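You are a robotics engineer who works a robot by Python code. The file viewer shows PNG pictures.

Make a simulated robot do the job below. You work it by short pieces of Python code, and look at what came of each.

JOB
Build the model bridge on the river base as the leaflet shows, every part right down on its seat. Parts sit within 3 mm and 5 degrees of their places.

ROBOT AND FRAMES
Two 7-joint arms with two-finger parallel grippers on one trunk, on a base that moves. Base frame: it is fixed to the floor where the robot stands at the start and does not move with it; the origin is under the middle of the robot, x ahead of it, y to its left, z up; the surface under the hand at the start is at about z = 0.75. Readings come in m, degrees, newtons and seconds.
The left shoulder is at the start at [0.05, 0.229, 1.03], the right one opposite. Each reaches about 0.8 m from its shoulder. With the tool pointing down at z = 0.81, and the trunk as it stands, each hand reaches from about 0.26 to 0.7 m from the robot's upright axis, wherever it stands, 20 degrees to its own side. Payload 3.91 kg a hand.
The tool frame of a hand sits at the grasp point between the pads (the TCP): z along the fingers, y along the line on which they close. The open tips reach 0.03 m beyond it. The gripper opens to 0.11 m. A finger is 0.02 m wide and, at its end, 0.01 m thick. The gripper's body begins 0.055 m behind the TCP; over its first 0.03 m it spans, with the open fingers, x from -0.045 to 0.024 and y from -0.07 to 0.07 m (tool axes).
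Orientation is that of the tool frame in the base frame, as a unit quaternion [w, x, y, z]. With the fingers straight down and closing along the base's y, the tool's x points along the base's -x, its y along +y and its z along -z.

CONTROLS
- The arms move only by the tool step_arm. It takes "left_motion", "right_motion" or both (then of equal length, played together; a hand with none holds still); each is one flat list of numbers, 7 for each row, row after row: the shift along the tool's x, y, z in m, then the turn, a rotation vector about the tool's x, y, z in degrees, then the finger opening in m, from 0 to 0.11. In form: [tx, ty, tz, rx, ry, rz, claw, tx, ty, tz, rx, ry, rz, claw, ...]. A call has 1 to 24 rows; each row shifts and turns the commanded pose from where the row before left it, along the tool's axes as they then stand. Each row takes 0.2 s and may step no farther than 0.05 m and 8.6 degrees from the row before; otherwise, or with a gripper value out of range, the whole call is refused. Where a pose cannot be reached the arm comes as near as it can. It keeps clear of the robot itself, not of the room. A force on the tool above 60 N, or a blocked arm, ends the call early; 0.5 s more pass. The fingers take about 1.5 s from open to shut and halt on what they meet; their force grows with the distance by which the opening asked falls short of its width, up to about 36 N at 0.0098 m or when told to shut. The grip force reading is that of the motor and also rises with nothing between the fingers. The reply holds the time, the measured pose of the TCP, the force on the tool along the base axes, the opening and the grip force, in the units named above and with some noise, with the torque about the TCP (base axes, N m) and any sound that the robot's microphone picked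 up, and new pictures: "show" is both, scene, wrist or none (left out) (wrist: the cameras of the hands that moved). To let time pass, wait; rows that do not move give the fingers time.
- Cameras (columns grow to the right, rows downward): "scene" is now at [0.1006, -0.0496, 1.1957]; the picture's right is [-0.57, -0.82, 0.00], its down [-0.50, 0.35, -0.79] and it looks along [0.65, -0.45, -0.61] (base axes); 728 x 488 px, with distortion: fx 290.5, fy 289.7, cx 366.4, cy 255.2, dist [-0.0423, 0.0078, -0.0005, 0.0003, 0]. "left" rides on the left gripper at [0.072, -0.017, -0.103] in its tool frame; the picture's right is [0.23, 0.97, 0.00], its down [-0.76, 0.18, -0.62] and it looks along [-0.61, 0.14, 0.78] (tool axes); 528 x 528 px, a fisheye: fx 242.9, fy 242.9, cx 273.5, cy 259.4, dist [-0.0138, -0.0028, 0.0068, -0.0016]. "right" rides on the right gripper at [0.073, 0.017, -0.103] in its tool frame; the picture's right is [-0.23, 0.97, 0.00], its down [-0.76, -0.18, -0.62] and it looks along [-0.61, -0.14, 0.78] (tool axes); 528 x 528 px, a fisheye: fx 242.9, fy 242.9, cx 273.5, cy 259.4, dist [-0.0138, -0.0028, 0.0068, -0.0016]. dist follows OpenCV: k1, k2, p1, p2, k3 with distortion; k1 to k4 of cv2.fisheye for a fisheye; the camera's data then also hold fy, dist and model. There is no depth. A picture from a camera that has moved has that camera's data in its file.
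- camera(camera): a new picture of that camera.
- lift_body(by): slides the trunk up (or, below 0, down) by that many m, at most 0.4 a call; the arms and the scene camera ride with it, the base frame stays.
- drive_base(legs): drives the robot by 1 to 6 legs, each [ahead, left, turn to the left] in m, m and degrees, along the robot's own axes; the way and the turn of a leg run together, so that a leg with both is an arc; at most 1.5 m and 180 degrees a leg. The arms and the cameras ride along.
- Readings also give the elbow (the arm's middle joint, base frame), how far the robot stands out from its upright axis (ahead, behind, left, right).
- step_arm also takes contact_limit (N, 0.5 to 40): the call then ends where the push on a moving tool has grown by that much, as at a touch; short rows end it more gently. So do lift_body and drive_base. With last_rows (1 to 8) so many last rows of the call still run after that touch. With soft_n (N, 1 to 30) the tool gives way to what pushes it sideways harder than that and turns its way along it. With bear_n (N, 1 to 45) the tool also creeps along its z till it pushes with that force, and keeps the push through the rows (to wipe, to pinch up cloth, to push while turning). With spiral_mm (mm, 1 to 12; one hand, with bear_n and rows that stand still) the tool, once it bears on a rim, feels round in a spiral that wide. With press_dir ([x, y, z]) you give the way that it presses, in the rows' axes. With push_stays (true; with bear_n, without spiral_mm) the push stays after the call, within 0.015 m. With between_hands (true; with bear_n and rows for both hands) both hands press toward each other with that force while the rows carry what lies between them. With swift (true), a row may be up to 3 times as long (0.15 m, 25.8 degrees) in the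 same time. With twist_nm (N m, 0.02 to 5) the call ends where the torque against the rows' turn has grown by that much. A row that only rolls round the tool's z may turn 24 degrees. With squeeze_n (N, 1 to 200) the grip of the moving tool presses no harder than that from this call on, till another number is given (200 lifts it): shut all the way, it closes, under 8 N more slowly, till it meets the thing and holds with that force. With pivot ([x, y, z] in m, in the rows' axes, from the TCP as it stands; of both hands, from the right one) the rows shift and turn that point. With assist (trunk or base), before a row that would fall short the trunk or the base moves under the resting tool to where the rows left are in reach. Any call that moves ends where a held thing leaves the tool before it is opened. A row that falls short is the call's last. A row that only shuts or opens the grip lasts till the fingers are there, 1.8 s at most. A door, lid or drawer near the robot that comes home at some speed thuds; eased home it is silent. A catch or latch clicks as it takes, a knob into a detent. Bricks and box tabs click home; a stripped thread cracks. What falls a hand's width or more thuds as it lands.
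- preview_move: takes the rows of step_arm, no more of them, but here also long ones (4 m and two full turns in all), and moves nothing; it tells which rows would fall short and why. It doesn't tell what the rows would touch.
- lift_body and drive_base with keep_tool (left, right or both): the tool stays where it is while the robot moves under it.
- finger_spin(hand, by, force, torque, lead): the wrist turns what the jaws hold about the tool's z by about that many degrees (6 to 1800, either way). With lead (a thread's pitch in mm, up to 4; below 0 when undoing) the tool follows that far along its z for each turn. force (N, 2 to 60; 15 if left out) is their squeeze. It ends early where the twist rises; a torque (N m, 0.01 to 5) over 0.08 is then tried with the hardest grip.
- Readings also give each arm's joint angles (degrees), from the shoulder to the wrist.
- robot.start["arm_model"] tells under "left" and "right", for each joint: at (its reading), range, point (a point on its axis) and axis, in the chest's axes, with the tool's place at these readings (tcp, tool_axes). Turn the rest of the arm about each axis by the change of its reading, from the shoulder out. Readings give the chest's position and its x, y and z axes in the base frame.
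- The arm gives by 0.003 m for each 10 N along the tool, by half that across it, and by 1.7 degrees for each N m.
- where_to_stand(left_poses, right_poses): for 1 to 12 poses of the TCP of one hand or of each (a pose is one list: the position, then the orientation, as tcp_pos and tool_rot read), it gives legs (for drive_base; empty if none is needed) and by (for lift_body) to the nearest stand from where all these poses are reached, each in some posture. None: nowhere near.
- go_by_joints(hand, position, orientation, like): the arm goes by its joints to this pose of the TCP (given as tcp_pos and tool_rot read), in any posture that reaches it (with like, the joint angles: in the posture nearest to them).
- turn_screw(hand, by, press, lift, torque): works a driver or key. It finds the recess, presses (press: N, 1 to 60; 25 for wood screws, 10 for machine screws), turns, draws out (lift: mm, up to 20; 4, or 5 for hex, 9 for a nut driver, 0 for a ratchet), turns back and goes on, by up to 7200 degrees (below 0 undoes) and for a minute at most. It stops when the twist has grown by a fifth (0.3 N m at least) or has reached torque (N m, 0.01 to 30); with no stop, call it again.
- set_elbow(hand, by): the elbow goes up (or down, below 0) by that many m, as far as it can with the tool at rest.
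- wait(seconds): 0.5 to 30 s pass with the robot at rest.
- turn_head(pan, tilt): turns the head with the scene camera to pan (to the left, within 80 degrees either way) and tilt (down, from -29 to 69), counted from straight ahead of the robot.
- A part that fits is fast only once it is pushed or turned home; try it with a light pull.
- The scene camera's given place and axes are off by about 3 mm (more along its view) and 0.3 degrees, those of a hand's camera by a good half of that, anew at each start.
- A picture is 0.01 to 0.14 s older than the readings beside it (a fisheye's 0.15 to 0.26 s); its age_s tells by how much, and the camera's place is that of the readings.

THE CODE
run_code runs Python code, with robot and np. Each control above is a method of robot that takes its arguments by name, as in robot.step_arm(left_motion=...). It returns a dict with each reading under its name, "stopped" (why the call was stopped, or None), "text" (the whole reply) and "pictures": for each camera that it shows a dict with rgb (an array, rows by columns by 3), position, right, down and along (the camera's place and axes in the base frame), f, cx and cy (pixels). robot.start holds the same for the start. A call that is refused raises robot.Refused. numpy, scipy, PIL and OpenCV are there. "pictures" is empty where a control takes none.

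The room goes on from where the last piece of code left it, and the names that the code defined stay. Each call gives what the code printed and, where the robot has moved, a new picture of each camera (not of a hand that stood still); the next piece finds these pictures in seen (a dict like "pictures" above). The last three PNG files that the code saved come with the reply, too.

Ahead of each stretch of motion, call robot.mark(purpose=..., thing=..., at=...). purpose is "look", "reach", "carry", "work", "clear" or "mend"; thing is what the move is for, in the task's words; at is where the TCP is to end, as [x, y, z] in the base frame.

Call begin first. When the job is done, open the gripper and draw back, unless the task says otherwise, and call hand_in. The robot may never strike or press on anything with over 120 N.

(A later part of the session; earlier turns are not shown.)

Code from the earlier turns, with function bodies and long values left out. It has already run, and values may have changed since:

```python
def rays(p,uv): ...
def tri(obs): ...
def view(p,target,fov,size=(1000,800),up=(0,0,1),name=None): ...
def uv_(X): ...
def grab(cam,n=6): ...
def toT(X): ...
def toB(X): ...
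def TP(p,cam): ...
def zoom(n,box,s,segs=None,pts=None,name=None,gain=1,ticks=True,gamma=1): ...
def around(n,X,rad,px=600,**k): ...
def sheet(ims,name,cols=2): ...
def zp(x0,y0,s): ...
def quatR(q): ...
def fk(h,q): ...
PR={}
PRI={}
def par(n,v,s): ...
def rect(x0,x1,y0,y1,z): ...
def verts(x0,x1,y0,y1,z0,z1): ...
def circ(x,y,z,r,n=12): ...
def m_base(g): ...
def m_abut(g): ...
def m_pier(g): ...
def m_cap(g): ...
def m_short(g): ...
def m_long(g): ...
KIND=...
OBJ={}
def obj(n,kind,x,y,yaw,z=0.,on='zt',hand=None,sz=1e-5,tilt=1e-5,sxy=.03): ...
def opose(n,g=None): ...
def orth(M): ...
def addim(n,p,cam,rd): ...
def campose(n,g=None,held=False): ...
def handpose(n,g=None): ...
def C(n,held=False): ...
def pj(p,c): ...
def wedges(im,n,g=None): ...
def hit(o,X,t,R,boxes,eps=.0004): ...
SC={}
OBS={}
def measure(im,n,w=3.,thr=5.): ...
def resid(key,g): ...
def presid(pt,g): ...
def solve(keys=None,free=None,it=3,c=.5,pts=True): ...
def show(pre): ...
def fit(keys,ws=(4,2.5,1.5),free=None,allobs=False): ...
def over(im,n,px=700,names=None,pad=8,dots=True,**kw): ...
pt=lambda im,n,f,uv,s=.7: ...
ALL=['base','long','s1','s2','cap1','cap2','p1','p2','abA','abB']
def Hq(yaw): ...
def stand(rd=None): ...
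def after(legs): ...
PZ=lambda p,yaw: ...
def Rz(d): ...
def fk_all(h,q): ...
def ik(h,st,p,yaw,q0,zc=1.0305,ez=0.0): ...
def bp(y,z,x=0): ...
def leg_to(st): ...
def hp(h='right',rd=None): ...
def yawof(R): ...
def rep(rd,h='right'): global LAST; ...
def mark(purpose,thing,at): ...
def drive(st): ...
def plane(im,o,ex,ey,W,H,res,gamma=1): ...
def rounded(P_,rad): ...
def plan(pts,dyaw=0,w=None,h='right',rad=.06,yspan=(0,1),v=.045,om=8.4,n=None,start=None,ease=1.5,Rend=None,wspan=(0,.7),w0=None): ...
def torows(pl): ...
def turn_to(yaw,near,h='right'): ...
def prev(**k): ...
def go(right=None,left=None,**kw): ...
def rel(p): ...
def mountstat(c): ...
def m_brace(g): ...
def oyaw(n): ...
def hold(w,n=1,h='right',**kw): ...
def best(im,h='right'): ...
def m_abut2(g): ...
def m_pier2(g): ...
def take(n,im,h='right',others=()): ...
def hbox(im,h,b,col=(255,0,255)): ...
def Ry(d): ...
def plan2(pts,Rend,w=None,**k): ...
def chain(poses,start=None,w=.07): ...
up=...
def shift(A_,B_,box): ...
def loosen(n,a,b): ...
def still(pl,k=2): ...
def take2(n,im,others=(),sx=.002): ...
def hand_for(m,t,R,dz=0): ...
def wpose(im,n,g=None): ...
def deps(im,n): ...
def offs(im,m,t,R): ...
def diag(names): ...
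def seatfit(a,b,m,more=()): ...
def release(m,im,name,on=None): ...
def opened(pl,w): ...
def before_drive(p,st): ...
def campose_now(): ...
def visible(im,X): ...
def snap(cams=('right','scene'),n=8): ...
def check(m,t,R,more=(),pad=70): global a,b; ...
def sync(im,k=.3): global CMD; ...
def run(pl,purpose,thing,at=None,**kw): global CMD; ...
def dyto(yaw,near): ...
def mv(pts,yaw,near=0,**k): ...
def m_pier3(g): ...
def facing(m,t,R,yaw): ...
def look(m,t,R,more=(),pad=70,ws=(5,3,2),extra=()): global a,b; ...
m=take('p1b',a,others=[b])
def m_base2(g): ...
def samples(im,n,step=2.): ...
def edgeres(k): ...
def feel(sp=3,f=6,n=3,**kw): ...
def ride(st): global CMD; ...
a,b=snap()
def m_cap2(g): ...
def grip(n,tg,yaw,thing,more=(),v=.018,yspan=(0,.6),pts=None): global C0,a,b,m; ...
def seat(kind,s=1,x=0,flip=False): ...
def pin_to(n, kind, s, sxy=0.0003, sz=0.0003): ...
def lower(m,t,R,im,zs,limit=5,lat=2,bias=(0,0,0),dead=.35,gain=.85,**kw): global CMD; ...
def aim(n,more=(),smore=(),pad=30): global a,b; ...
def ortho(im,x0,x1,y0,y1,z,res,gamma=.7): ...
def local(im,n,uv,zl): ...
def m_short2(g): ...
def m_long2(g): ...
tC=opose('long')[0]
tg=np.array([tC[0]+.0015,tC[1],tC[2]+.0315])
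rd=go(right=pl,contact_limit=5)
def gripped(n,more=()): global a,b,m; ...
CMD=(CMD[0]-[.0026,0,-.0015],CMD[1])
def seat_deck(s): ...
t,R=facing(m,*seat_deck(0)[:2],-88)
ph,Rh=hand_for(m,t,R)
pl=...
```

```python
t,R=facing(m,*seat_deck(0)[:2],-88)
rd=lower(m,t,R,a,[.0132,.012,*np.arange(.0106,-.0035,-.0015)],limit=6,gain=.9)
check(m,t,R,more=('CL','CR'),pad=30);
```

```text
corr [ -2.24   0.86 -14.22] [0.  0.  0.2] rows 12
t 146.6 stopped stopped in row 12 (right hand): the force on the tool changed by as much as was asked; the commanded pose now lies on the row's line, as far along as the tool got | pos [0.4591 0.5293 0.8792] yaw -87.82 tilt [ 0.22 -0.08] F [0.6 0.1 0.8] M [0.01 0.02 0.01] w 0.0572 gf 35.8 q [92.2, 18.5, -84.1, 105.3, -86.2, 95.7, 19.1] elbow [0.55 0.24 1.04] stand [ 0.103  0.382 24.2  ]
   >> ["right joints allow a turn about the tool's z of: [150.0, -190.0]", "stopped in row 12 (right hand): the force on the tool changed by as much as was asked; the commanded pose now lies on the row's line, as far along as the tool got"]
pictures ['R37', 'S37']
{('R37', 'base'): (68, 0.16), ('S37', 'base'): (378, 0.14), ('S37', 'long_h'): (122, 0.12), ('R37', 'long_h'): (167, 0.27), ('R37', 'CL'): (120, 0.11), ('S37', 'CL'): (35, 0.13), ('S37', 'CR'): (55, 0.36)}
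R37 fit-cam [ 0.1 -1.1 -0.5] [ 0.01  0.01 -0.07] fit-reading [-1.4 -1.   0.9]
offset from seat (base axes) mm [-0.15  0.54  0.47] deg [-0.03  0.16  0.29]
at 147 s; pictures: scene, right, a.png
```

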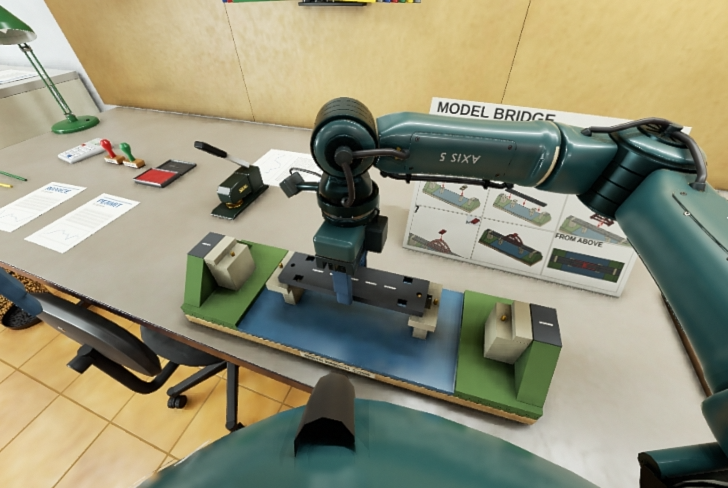

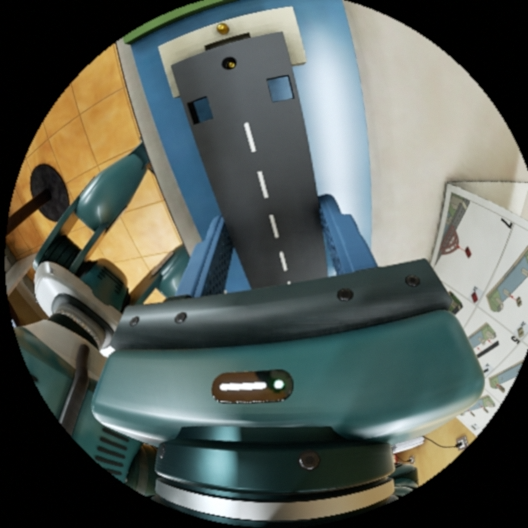

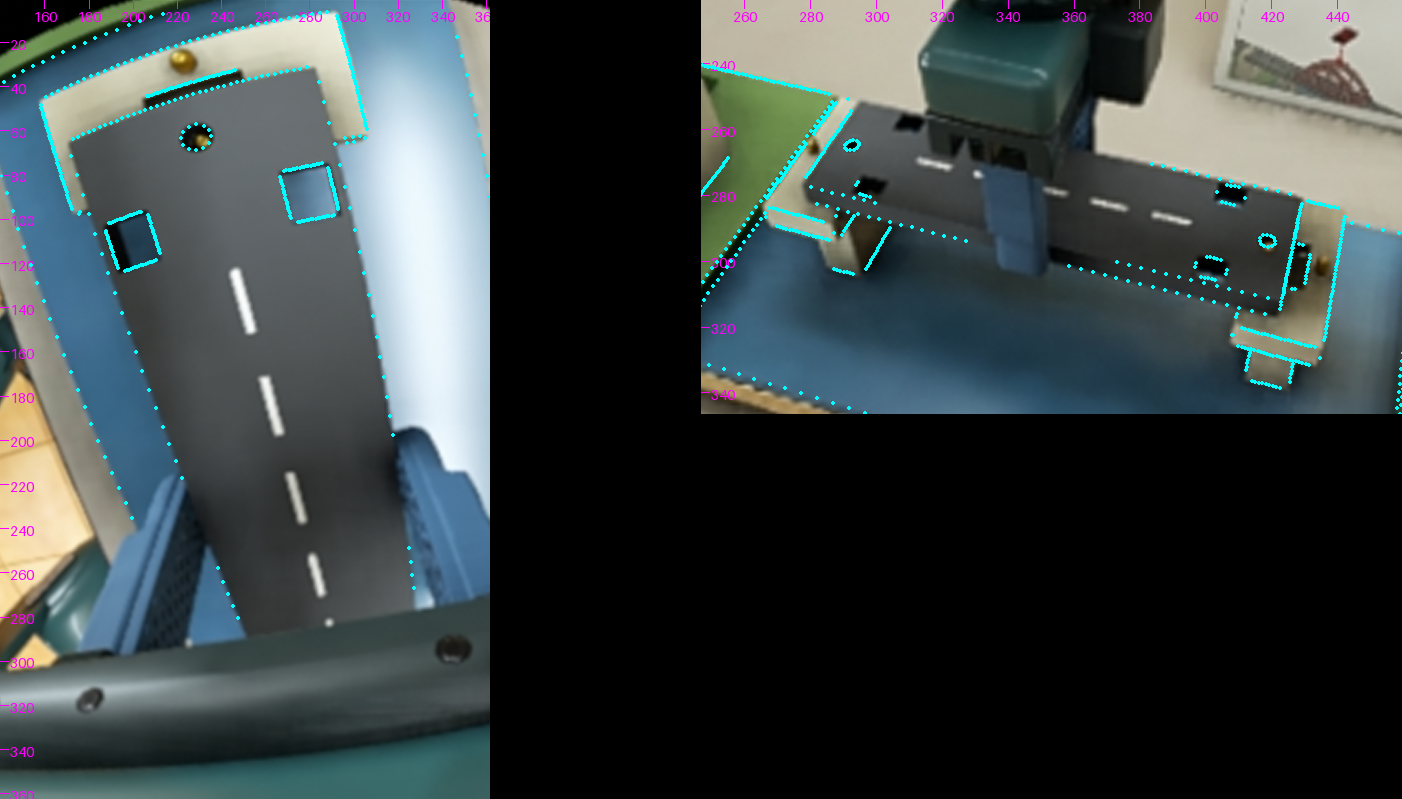

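```python
z30=zp(225,0,6);z31=zp(225,0,5.5)
for nm,u,v_ in (('crown c1',z30(1063,586),z31(1303,565)),('crown c2',z30(1142,523),z31(1391,490)),('end',z30(1167,1042),z31(1230,1060)),('hanger foot',z30(752,447),z31(817,362)),('holder',z30(1095,1030),z31(1148,1043))):
    print(nm,tri([(C('R30'),u),(C('R31'),v_)]))
sync(a);release(m,a,'DM')
run(opened(plan2([CMD[0]+[0,0,.03],CMD[0]+[.008,-.03,.042]],CMD[1],w=.08,start=CMD,v=.035,ease=1,rad=.02),.08),'clear','long deck')
tC=opose('s1')[0]
pl=still(mv([[.53,.2,.922],[tC[0]-.002,tC[1],.90],[tC[0]-.002,tC[1],.83]],oyaw('s1')-90,-83,w=.08,rad=[.2,.05],yspan=(0,.85),v=.0485,ease=2.6));print(len(pl[1]))
run(pl,'reach','first short deck',at=[tC[0],tC[1],.786])
aim('s1',smore=('DM','CL','CR'),pad=25)
```

```text
crown c1 (array([ 0.6514, -0.3275,  0.8308]), [0.00013403810446258646, 0.00013403810446266194])
crown c2 (array([ 0.6609, -0.3277,  0.8306]), [0.00018095916930284002, 0.00018095916930277014])
end (array([ 0.652 , -0.4069,  0.7691]), [0.00039220529798744566, 0.00039220529798739834])
hanger foot (array([ 0.6558, -0.313 ,  0.7714]), [0.0001860708934758109, 0.00018607089347559504])
holder (array([ 0.6459, -0.4043,  0.7596]), [0.00020047244080347802, 0.00020047244080333574])
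cmd-vs-seen [-0.4  0.7  3.4] [0.14 0.11 0.16]
t 148.2 stopped None | pos [0.4659 0.4996 0.9198] yaw -87.82 tilt [ 0.18 -0.18] F [-0.6  0.1  0.3] M [ 0.02 -0.02  0.02] w 0.0803 gf 0.1 q [95.7, 23.5, -80.0, 108.5, -81.0, 99.6, 18.3] elbow [0.55 0.22 1.06] stand [ 0.103  0.382 24.2  ]
   >> ["right joints allow a turn about the tool's z of: [190.0, -190.0]"]
19
t 152.1 stopped None | pos [ 0.5598 -0.1317  0.8331] yaw -170.73 tilt [0.26 0.01] F [0.2 0.4 0.2] M [0. 0. 0.] w 0.0803 gf 0.1 q [86.7, 115.0, -89.1, 91.8, -88.7, 88.1, -8.2] elbow [ 0.26 -0.12  1.03] stand [ 0.103  0.382 24.2  ]
   >> ["right joints allow a turn about the tool's z of: [180.0, -160.0]"]
pictures ['R38', 'S38']
{('R38', 's1'): (204, 0.16)}
{('S38', 'base'): (387, 0.12)}
{('R38', 's1'): (205, 0.2), ('S38', 'base'): (380, 0.13), ('S38', 'DM'): (200, 0.12), ('S38', 'CL'): (39, 0.1), ('S38', 'CR'): (54, 0.18)}
zt=750.7(0.4)  ztray=3.6(0.3)
s1.x=560.0(0.3)  s1.y=-133.8(0.3)  s1.yaw=-80.72(0.08)
DM.x=457.4(0.7)  DM.y=528.9(0.3)  DM.z=99.1(0.8)  DM.yaw=2.09(0.30)  DM.rx=-0.35(0.38)  DM.ry=-0.23(0.49)
CL.x=453.7(0.3)  CL.y=638.5(0.3)  CL.z=84.5(0.3)  CL.yaw=2.14(0.17)  CL.rx=-0.31(0.49)  CL.ry=0.31(0.37)
CR.x=461.8(0.2)  CR.y=418.7(0.3)  CR.z=84.6(0.2)  CR.yaw=1.93(0.18)  CR.rx=0.74(0.40)  CR.ry=0.28(0.22)
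R38 fit-cam [ 0.8 -1.1  1.4] [-0.04  0.02  0.02] fit-reading [-2.2 -0.1  0.2]
cmd-vs-seen [-0.4  2.1  3.3] [-0.09  0.24  0.08]
at 152 s; pictures: scene, right, a.png
```

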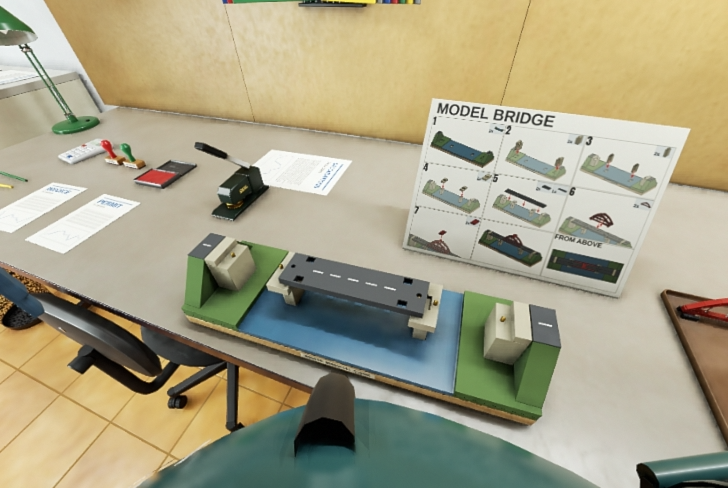

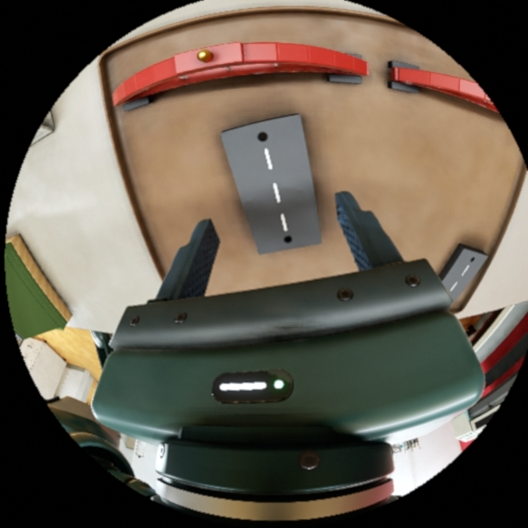

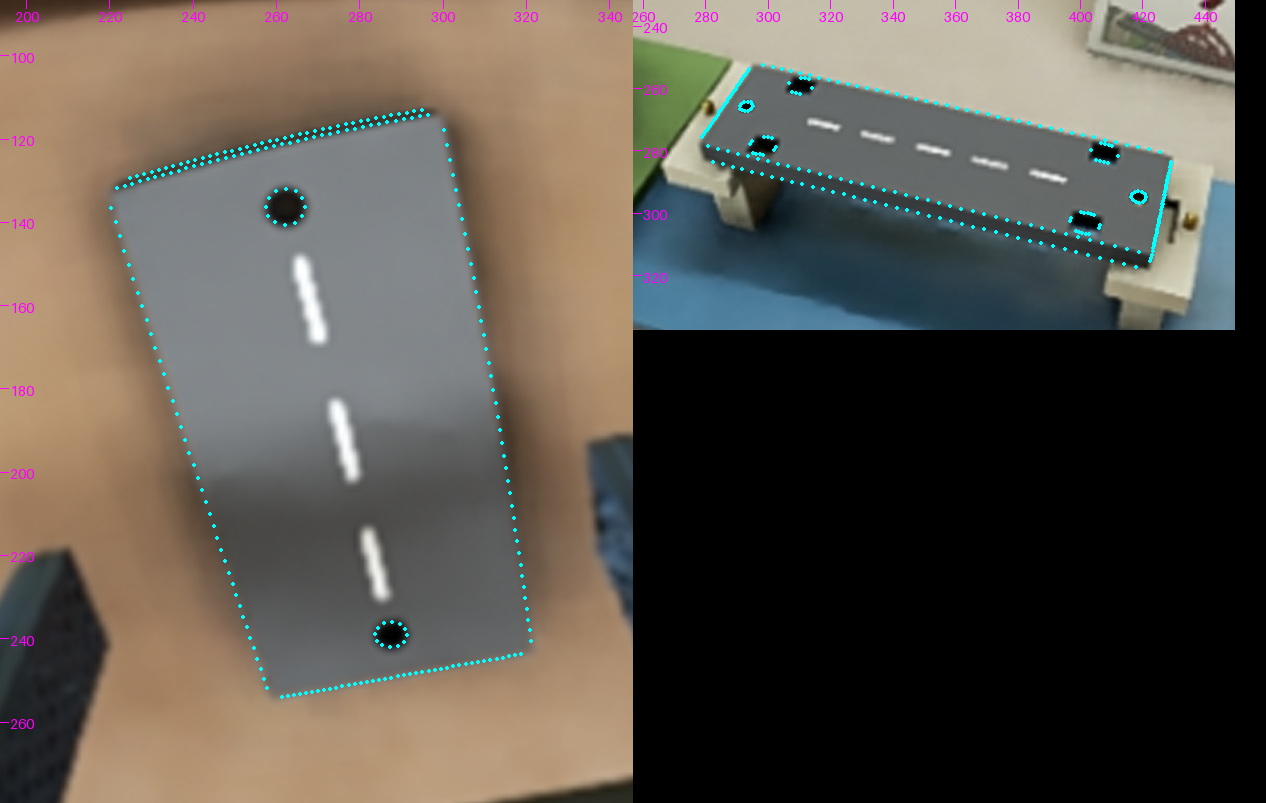

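```python
tC=opose('s1')[0];tg=np.array([tC[0],tC[1],tC[2]+.033]);off1=np.array([-.0004,.0021,.0033])
grip('s1',tg,oyaw('s1')-90,'first short deck')
CMD=(CMD[0]-off1*.7,CMD[1])
t,R=facing(m,*seat_deck(1)[:2],-88);ph,Rh=hand_for(m,t,R)
pl=still(mv([[CMD[0][0]-.005,CMD[0][1],.915],[.52,.22,.925],[*ph[:2],.925],ph+up*.019],yawof(Rh),83,rad=[.07,.2,.03],yspan=(.12,.8),v=.0495,ease=2.2));print(len(pl[1]))
```

```text
t 153.6 stopped None | pos [ 0.5616 -0.1352  0.7872] yaw -170.73 tilt [0.26 0.01] F [-0.3 -0.8 -0.3] M [-0.01 -0.01 -0.01] w 0.0803 gf 0.1 q [85.7, 113.7, -96.3, 90.0, -88.3, 80.0, -8.9] elbow [ 0.27 -0.12  1.03] stand [ 0.103  0.382 24.2  ]
   >> ["right joints allow a turn about the tool's z of: [180.0, -160.0]"]
t 154.7 stopped None | pos [ 0.5615 -0.1356  0.7873] yaw -170.73 tilt [0.1  0.06] F [0.6 0.3 0.1] M [-0.01 -0.01 -0.02] w 0.0571 gf 36.3 q [85.6, 113.8, -96.2, 90.0, -88.2, 79.8, -9.0] elbow [ 0.26 -0.12  1.03] stand [ 0.103  0.382 24.2  ]
   >> ["right joints allow a turn about the tool's z of: [180.0, -160.0]"]
pictures ['R39', 'S39']
{('R39', 's1_h'): (152, 0.08)}
{('R39', 's1_h'): (152, 0.07)}
s1_h.x=-0.7(0.2)  s1_h.y=-0.0(0.1)  s1_h.z=-32.9(0.5)  s1_h.yaw=90.04(0.10)  s1_h.rx=-0.02(0.25)  s1_h.ry=-0.01(0.37)
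R39 fit-cam [0. 0. 0.] [0. 0. 0.] fit-reading [-1.6 -0.  -0.1]
cmd-vs-seen [-0.1 -1.9 -0.1] [ 0.03 -0.03  0.07]
24
at 155 s; pictures: scene, right, a.png
```

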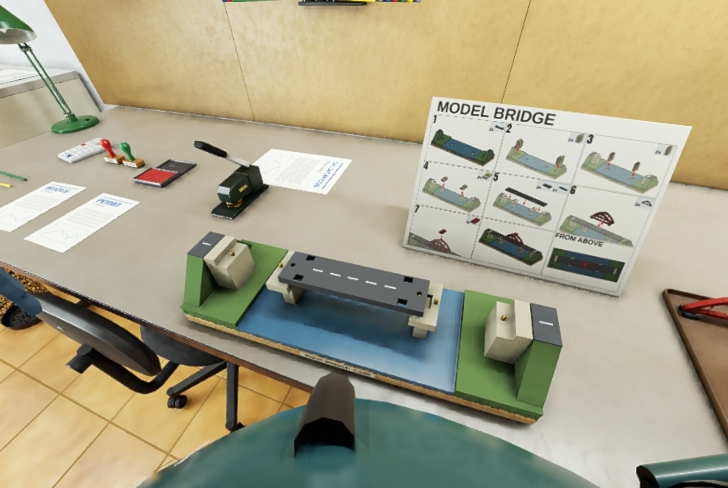

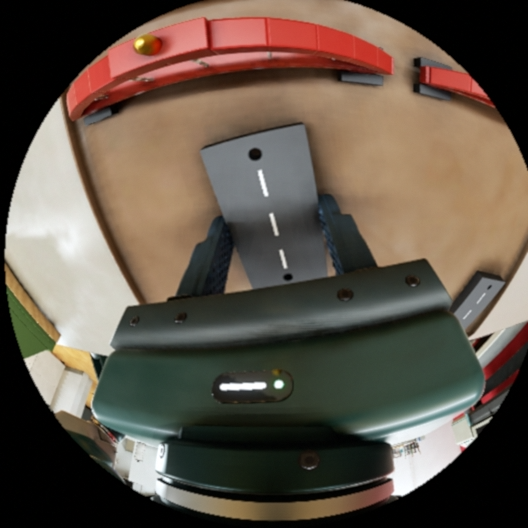

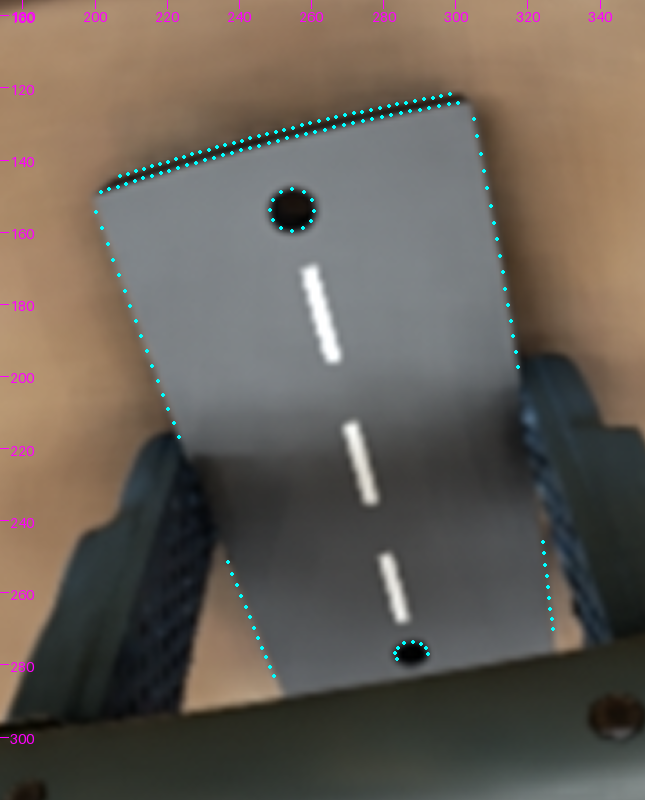

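```python
pl=still(mv([[CMD[0][0]-.005,CMD[0][1],.915],[.52,.22,.925],[*ph[:2],.925],ph+up*.021],yawof(Rh),83,rad=[.07,.2,.03],yspan=(.12,.8),v=.0492,ease=2.2));print(len(pl[1]),np.linalg.norm(np.array(torows(pl)).reshape(-1,7)[:,:3],axis=1).round(4))
run(pl,'carry','first short deck',at=ph)
look(m,lambda:seat_deck(1)[0],R,more=('AL','DM','CL'),ws=(4,3,2),pad=60);
```

```text
24 [0.0098 0.0291 0.0462 0.0476 0.0487 0.0492 0.0492 0.0492 0.0492 0.0492 0.0492 0.0492 0.0492 0.0492 0.0492 0.0492 0.0492 0.0492 0.0492 0.0462 0.0272 0.0095
 0.     0.    ]
t 159.8 stopped None | pos [0.4533 0.7015 0.9028] yaw -88.08 tilt [-0.1  0.4] F [-1.2 -0.4 -0.3] M [ 0.02 -0.01 -0.01] w 0.0571 gf 35.8 q [96.2, -14.7, -86.3, 57.9, -86.1, 95.3, 5.2] elbow [0.47 0.4  1.07] stand [ 0.103  0.382 24.2  ]
   >> ["right joints allow a turn about the tool's z of: [170.0, -170.0]"]
pictures ['R40', 'S40']
{('R40', 'base'): (209, 0.17), ('R40', 'AL'): (61, 0.18)}
{('S40', 'base'): (257, 0.2)}
{('R40', 'base'): (209, 0.13), ('R40', 's1_h'): (143, 0.15), ('R40', 'AL'): (61, 0.1), ('S40', 'base'): (244, 0.17), ('S40', 's1_h'): (63, 0.09), ('S40', 'AL'): (34, 0.1), ('S40', 'DM'): (168, 0.15), ('S40', 'CL'): (36, 0.14)}
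scene0=3.1(0.3)  scene1=0.8(0.4)  scene2=-9.1(0.4)  scene3=0.30(0.03)  scene4=-0.33(0.03)  scene5=0.29(0.03)  right0=-0.7(0.1)  right1=2.2(0.3)  right2=-5.3(0.4)  right3=-0.17(0.03)  right4=0.08(0.03)  right5=-0.23(0.03)
zt=750.7(0.4)  ztray=3.5(0.3)  base.x=458.0(0.2)  base.y=528.5(0.3)  base.yaw=2.04(0.03)  s1_h.x=-0.7(0.2)  s1_h.y=-0.0(0.1)  s1_h.z=-33.0(0.5)  s1_h.yaw=90.04(0.07)  s1_h.rx=0.06(0.22)  s1_h.ry=0.03(0.32)
AL.x=449.3(0.3)  AL.y=753.9(0.4)  AL.z=29.8(0.2)  AL.yaw=2.00(0.12)  AL.rx=0.33(0.15)  AL.ry=0.24(0.13)
DM.x=457.3(0.5)  DM.y=529.0(0.3)  DM.z=99.1(0.7)  DM.yaw=2.04(0.22)  DM.rx=-0.40(0.28)  DM.ry=-0.27(0.39)
CL.x=453.7(0.3)  CL.y=638.5(0.3)  CL.z=84.4(0.3)  CL.yaw=2.13(0.17)  CL.rx=-0.36(0.48)  CL.ry=0.30(0.34)
R40 fit-cam [-0.6  0.7  0.1] [ 0.01  0.03 -0.02] fit-reading [-1.6 -1.1  1.3]
cmd-vs-seen [0.  5.  1.5] [-0.24 -0.08 -0.  ]
offset from seat (base axes) mm [ 0.21  4.86 22.35] deg [-0.18 -0.04  0.01]
at 160 s; pictures: scene, right, a.png
```

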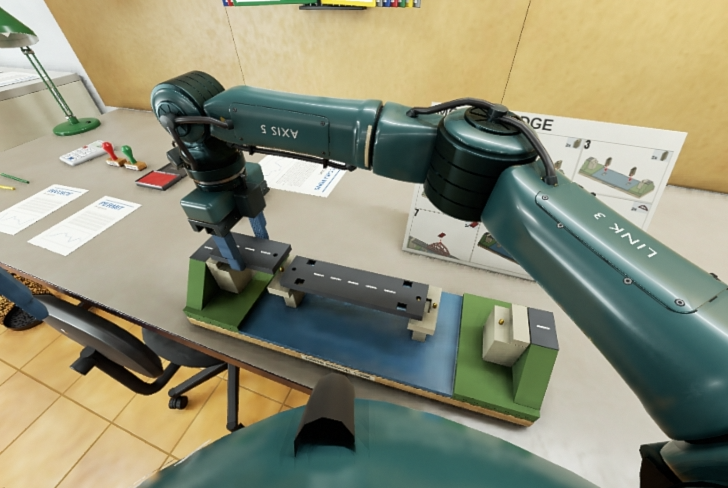

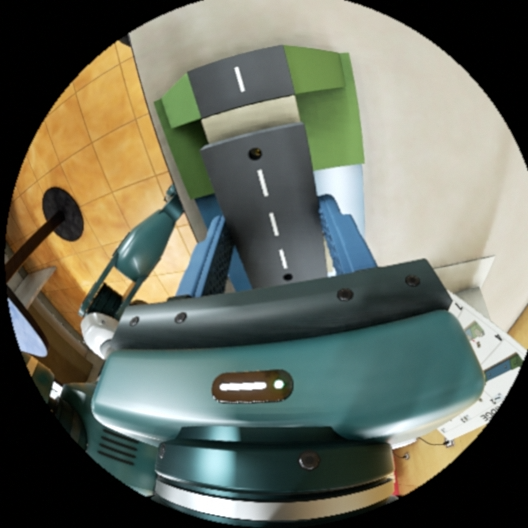

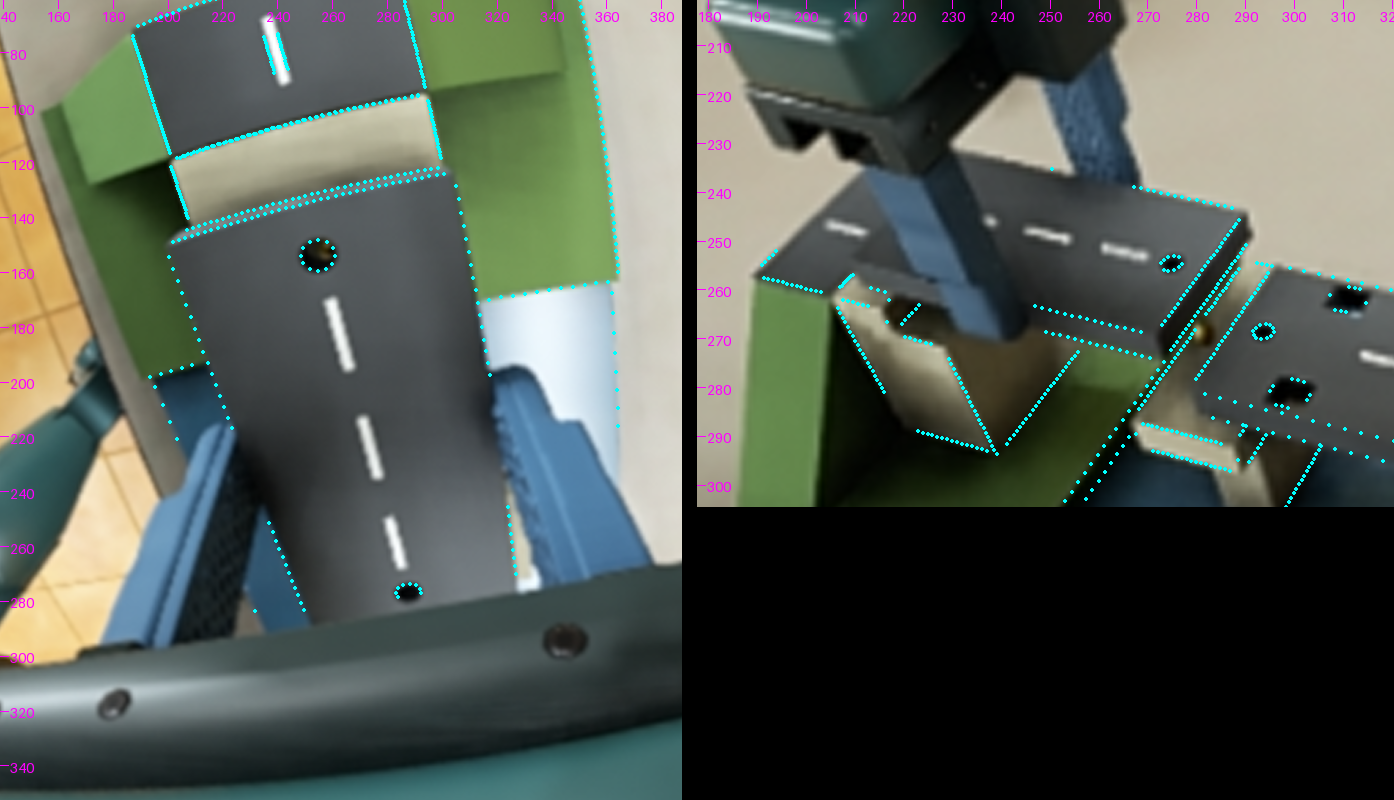

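```python
t,R=facing(m,*seat_deck(1)[:2],-88)
rd=lower(m,t,R,a,[.0205,.018,.0157,*np.arange(.0138,-.0035,-.0016)],limit=6,gain=.97,bias=(0,-.0003,0))
check(m,t,R,more=('AL','DM','CL'),pad=60);
```

```text
corr [ -0.04  -5.02 -22.35] [0. 0. 0.] rows 14
t 162.0 stopped stopped in row 9 (right hand): the force on the tool changed by as much as was asked; the commanded pose now lies on the row's line, as far along as the tool got | pos [0.455  0.6929 0.8915] yaw -87.93 tilt [0.08 0.58] F [0.5 1.5 1. ] M [-0.11 -0.    0.01] w 0.0571 gf 35.8 q [95.0, -12.9, -87.1, 60.8, -86.6, 94.5, 6.2] elbow [0.48 0.4  1.06] stand [ 0.103  0.382 24.2  ]
   >> ["right joints allow a turn about the tool's z of: [160.0, -170.0]", "stopped in row 9 (right hand): the force on the tool changed by as much as was asked; the commanded pose now lies on the row's line, as far along as the tool got"]
pictures ['R41', 'S41']
{('R41', 'base'): (205, 0.19), ('S41', 'base'): (237, 0.15), ('S41', 's1_h'): (52, 0.36), ('R41', 's1_h'): (121, 0.21), ('R41', 'AL'): (111, 0.21), ('S41', 'AL'): (27, 0.11), ('S41', 'DM'): (160, 0.21), ('S41', 'CL'): (23, 0.13)}
R41 fit-cam [ 0.5  0.6 -1. ] [-0.24 -0.01  0.09] fit-reading [-1.6 -0.1  0.7]
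offset from seat (base axes) mm [ 1.54 -3.02 10.41] deg [-0.7  -0.01  0.1 ]
at 162 s; pictures: scene, right, a.png
```

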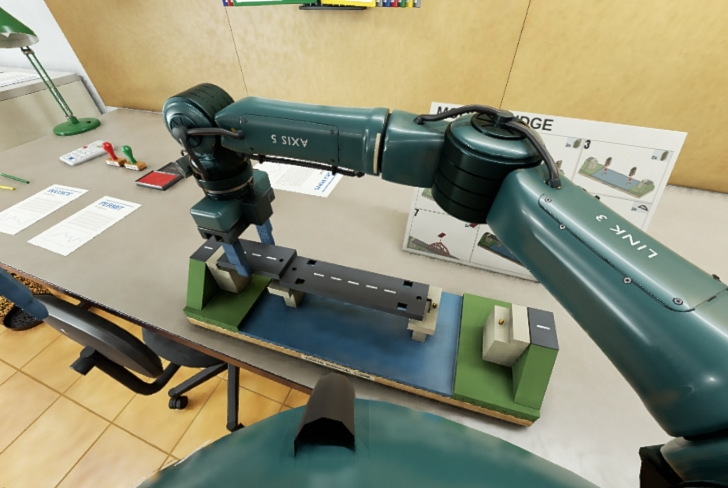

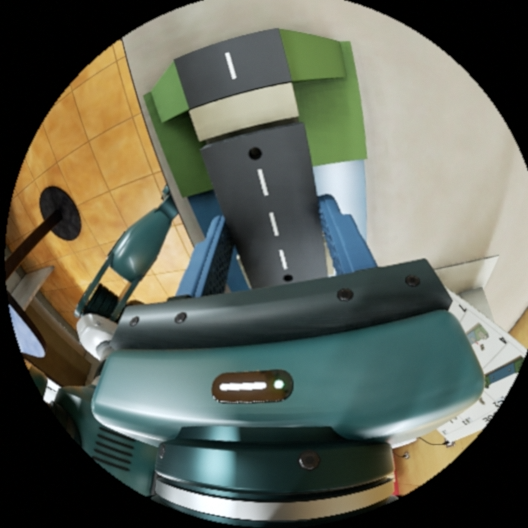

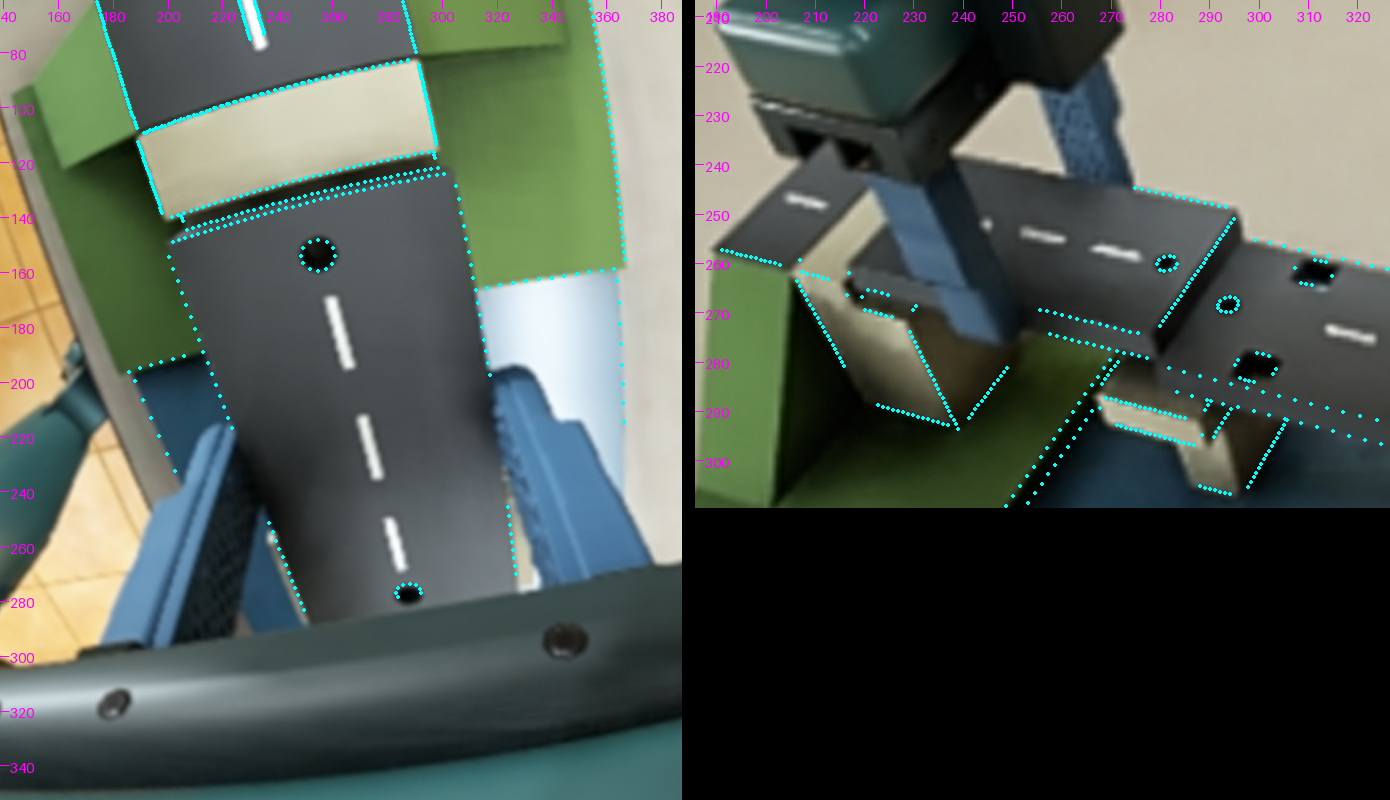

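```python
def regrip(m,a,b,new,sr=1.5):
    obj(new,OBJ[m]['kind'],PR[m+'.x'],PR[m+'.y'],oyaw(m),z=PR[m+'.z'],on=None,hand='right',sz=.0005,sxy=.0005)
    PRI[new+'.y']=(PR[m+'.y'],.0002);PRI[new+'.yaw']=(PR[m+'.yaw'],np.radians(.3))
    par(new+'.rx',PR[m+'.rx'],np.radians(sr));par(new+'.ry',PR[m+'.ry'],np.radians(sr if OBJ[m]['kind']=='brace' else .3))
    ALL.remove(m);ALL.append(new)
    for i in (a,b): SC[i]=list(ALL);OBS.pop((i,m),None)
    return new
m0=m;m=regrip(m,a,b,'s1_h2')
keys=[(i,o) for i in (a,b) for o in (m,'base','AL')]+[(b,'DM'),(b,'CL')]
fit(keys,(2,1.5,1.2),free=lambda k:k.startswith((m,a+'~',b+'~')));show(m0+'.');show(m);diag([a]);offs(a,m,t,R)
edgeres((a,'base'));edgeres((a,'AL'));edgeres((a,m));edgeres((b,m));edgeres((b,'DM'))
```

```text
{('R41', 's1_h2'): (117, 0.17), ('R41', 'base'): (210, 0.13), ('R41', 'AL'): (110, 0.14), ('S41', 's1_h2'): (64, 0.09), ('S41', 'base'): (235, 0.15), ('S41', 'AL'): (28, 0.15), ('S41', 'DM'): (158, 0.19), ('S41', 'CL'): (23, 0.1)}
s1_h.x=-0.7(0.2)  s1_h.y=-0.0(0.1)  s1_h.z=-33.0(0.5)  s1_h.yaw=90.04(0.07)  s1_h.rx=0.06(0.22)  s1_h.ry=0.03(0.32)
s1_h2.x=-0.7(0.1)  s1_h2.y=-0.0(0.1)  s1_h2.z=-32.6(0.2)  s1_h2.yaw=90.06(0.09)  s1_h2.rx=-1.27(0.28)  s1_h2.ry=0.09(0.27)
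R41 fit-cam [ 0.3  0.3 -1.3] [-0.13 -0.06  0.01] fit-reading [-1.9 -0.1  0.2]
offset from seat (base axes) mm [ 1.38 -3.01 10.36] deg [-1.91  0.01  0.03]
('R41', 'base') {15: (17, 0.25), 16: (40, 0.04), 17: (40, 0.19), 18: (20, -0.17), 19: (40, -0.07), 20: (24, -0.1), 28: (7, -0.73), 29: (7, 0.14), 30: (9, 0.05), 31: (6, 0.03)}
('R41', 'AL') {0: (40, -0.39), 1: (15, -0.13), 2: (40, 0.03), 3: (14, -0.08), 5: (1, -0.08)}
('R41', 's1_h2') {1: (24, 0.04), 2: (12, 0.4), 3: (27, 0.28), 4: (1, -0.08), 5: (1, -0.29), 6: (1, -0.32), 7: (1, -0.17), 8: (1, -0.38), 9: (1, -0.08), 10: (1, -0.19), 11: (1, -0.3), 12: (1, -0.33), 13: (1, -0.22), 14: (1, -0.27), 15: (1, -0.37), 16: (1, 0.14), 17: (1, 0.0), 18: (1, 0.13), 19: (1, -0.13), 20: (1, -0.19), 21: (1, 0.14), 30: (36, 0.07)}
('S41', 's1_h2') {0: (13, 0.05), 1: (9, 0.14), 3: (7, 0.16), 16: (1, 0.15), 17: (1, 0.08), 18: (1, -0.01), 19: (1, 0.05), 21: (1, 0.19), 22: (1, 0.17), 23: (1, 0.2), 24: (1, 0.19), 25: (1, 0.26), 27: (1, 0.18), 28: (13, 0.04), 31: (12, 0.04)}
('S41', 'DM') {0: (14, -0.17), 1: (40, 0.34), 3: (12, 0.06), 4: (1, 0.36), 5: (1, 0.31), 6: (1, 0.15), 7: (1, 0.08), 8: (1, 0.15), 9: (1, 0.18), 10: (1, 0.17), 11: (1, 0.11), 12: (1, 0.01), 13: (1, 0.04), 14: (1, 0.2), 15: (1, 0.28), 16: (1, -0.0), 17: (1, 0.05), 18: (1, 0.07), 19: (1, -0.03), 20: (1, -0.09), 21: (1, 0.89), 22: (1, 0.85), 23: (1, 0.62), 24: (1, -0.32), 25: (1, -0.12), 26: (1, -0.11), 27: (1, -0.1), 28: (1, -0.02), 29: (2, -0.01), 30: (1, 0.2), 31: (2, -0.26), 32: (1, -0.11), 33: (1, 0.09), 34: (1, 0.17), 35: (1, 0.08), 36: (1, -0.06), 37: (2, -0.41), 38: (1, 0.24), 39: (2, 0.97), 40: (1, -0.14), 41: (1, -0.37), 42: (1, 0.24), 43: (1, 0.54), 44: (14, -0.27), 47: (34, -0.05)}
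at 162 s; pictures: none, as the robot has not moved
```

```python
sync(a)
rd=lower(m,t,R,a,[.0118,.012,.0118,*np.arange(.0108,-.0035,-.0014)],limit=6,gain=.85,lat=2)
check(m,t,R,more=('AL','DM','CL'),pad=60);
```

```text
cmd-vs-seen [ 1.4 -2.6 12.1] [-0.57 -0.09 -0.02]
corr [ -1.26   1.64 -10.38] [1.53 0.   0.  ] rows 14
t 165.6 stopped stopped in row 14 (right hand): the force on the tool changed by as much as was asked; the commanded pose now lies on the row's line, as far along as the tool got | pos [0.4537 0.6954 0.8813] yaw -87.93 tilt [-0.1 -1.3] F [-0.8 -0.1 -0.1] M [-0.    0.01  0.  ] w 0.0571 gf 35.8 q [93.8, -12.0, -87.5, 62.8, -87.7, 91.9, 7.2] elbow [0.48 0.39 1.06] stand [ 0.103  0.382 24.2  ]
   >> ["right joints allow a turn about the tool's z of: [160.0, -180.0]", "stopped in row 14 (right hand): the force on the tool changed by as much as was asked; the commanded pose now lies on the row's line, as far along as the tool got"]
pictures ['R42', 'S42']
{('R42', 'base'): (219, 0.14), ('S42', 'base'): (232, 0.14), ('S42', 's1_h2'): (52, 0.24), ('R42', 's1_h2'): (144, 0.54), ('R42', 'AL'): (71, 0.06), ('R42', 'CL'): (7, 0.15), ('S42', 'AL'): (20, 0.12), ('S42', 'DM'): (172, 0.18), ('S42', 'CL'): (23, 0.12)}
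R42 fit-cam [ 1.8  0.7 -1.3] [ 0.01 -0.02 -0.05] fit-reading [-1.9 -0.9  0.6]
offset from seat (base axes) mm [ 0.14 -0.04  0.56] deg [0.04 0.01 0.04]
at 166 s; pictures: scene, right, a.png
```

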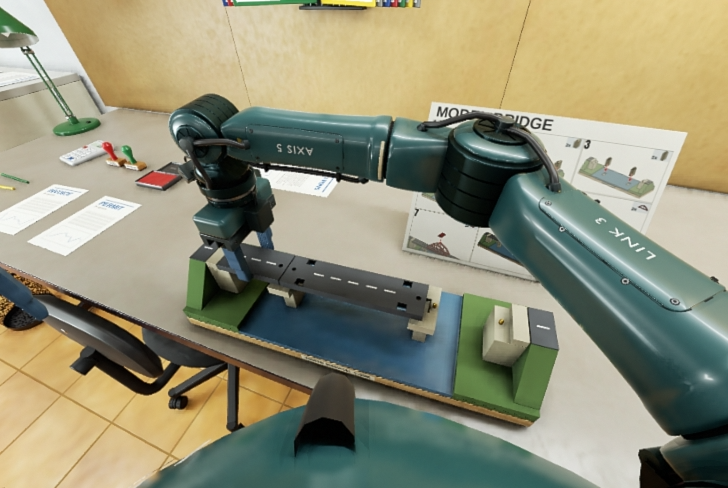

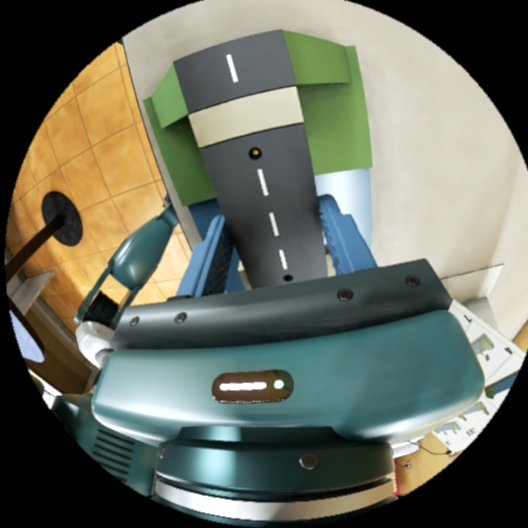

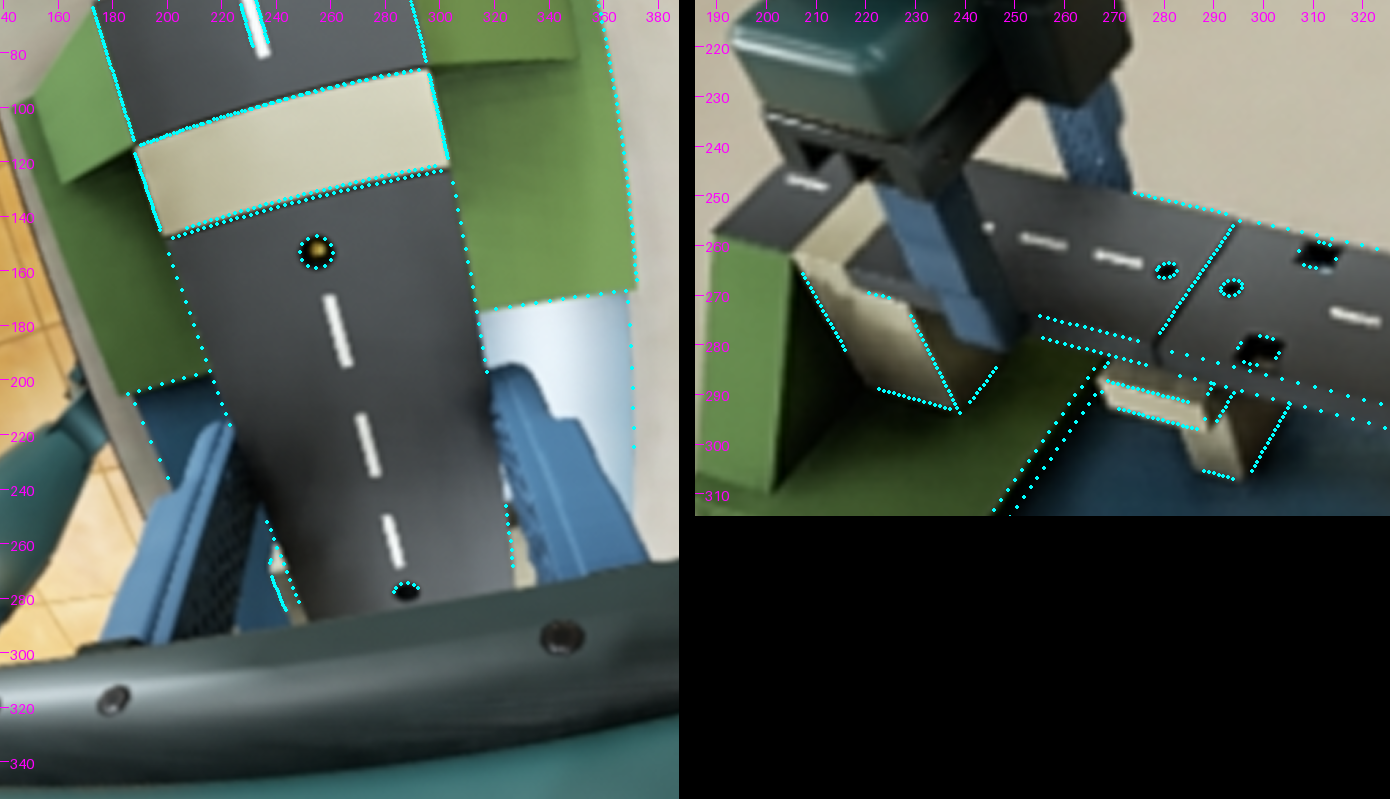

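```python
sync(a);release(m,a,'DL')
ycur=yawof(CMD[1])
run(opened(mv([CMD[0]+[0,0,.04],[.49,.40,.925]],ycur-20,-20,w=.072,v=.047,ease=2,rad=.04,yspan=(.25,1)),.072),'clear','first short deck')
tC=opose('s2')[0]
pl=still(mv([[.52,.05,.915],[tC[0]+.001,tC[1],.875],[tC[0]+.001,tC[1],.826]],oyaw('s2')-270,-86,w=.072,rad=[.2,.04],yspan=(0,.85),v=.0485,ease=4),3);print(len(pl[1]))
run(pl,'reach','second short deck',at=[tC[0],tC[1],.787])
aim('s2',smore=('DL','DM','CL','AL'),pad=40)
```

```text
cmd-vs-seen [-0.   0.2  3.8] [ 0.03  0.01 -0.  ]
t 168.2 stopped None | pos [0.4892 0.3996 0.9257] yaw -107.93 tilt [-0.11 -0.2 ] F [ 0.1  0.  -0.3] M [ 0.03  0.02 -0.05] w 0.0721 gf 0.0 q [96.2, 43.8, -80.3, 122.3, -78.7, 99.2, 32.1] elbow [0.54 0.11 1.06] stand [ 0.103  0.382 24.2  ]
   >> ["right joints allow a turn about the tool's z of: [140.0, -200.0]"]
24
t 173.0 stopped None | pos [ 0.4328 -0.358   0.824 ] yaw 166.33 tilt [-0.15 -0.29] F [-0.2 -0.5  0.1] M [ 0.01 -0.01  0.  ] w 0.0721 gf 0.2 q [91.5, 115.9, -95.4, 41.8, -87.2, 86.9, -36.1] elbow [ 0.26 -0.12  1.03] stand [ 0.103  0.382 24.2  ]
   >> ["right joints allow a turn about the tool's z of: [200.0, -130.0]"]
pictures ['R43', 'S43']
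{('R43', 's2'): (212, 0.15)}
{('S43', 'base'): (366, 0.13)}
{('R43', 's2'): (212, 0.16), ('S43', 'base'): (358, 0.12), ('S43', 'DL'): (128, 0.13), ('S43', 'DM'): (191, 0.15), ('S43', 'CL'): (17, 0.1), ('S43', 'AL'): (59, 0.09)}
zt=750.6(0.4)  ztray=3.5(0.3)
s2.x=433.8(0.4)  s2.y=-359.2(0.4)  s2.yaw=75.98(0.12)
DL.x=451.3(1.2)  DL.y=695.9(1.4)  DL.z=98.9(1.6)  DL.yaw=1.98(0.42)  DL.rx=-0.10(0.41)  DL.ry=-0.18(0.65)
DM.x=457.2(0.4)  DM.y=528.8(0.3)  DM.z=99.1(0.5)  DM.yaw=2.05(0.15)  DM.rx=-0.41(0.20)  DM.ry=-0.42(0.27)
CL.x=453.6(0.3)  CL.y=638.4(0.3)  CL.z=84.4(0.3)  CL.yaw=2.17(0.16)  CL.rx=-0.43(0.44)  CL.ry=0.38(0.30)
AL.x=449.2(0.3)  AL.y=753.8(0.4)  AL.z=29.9(0.2)  AL.yaw=2.02(0.11)  AL.rx=0.36(0.14)  AL.ry=0.25(0.12)
R43 fit-cam [-0.   0.1  0.2] [0.01 0.02 0.03] fit-reading [-1.7  0.1  0.6]
cmd-vs-seen [-3.7  1.3 -1.4] [ 0.22 -0.14  0.18]
at 173 s; pictures: scene, right, a.png
```

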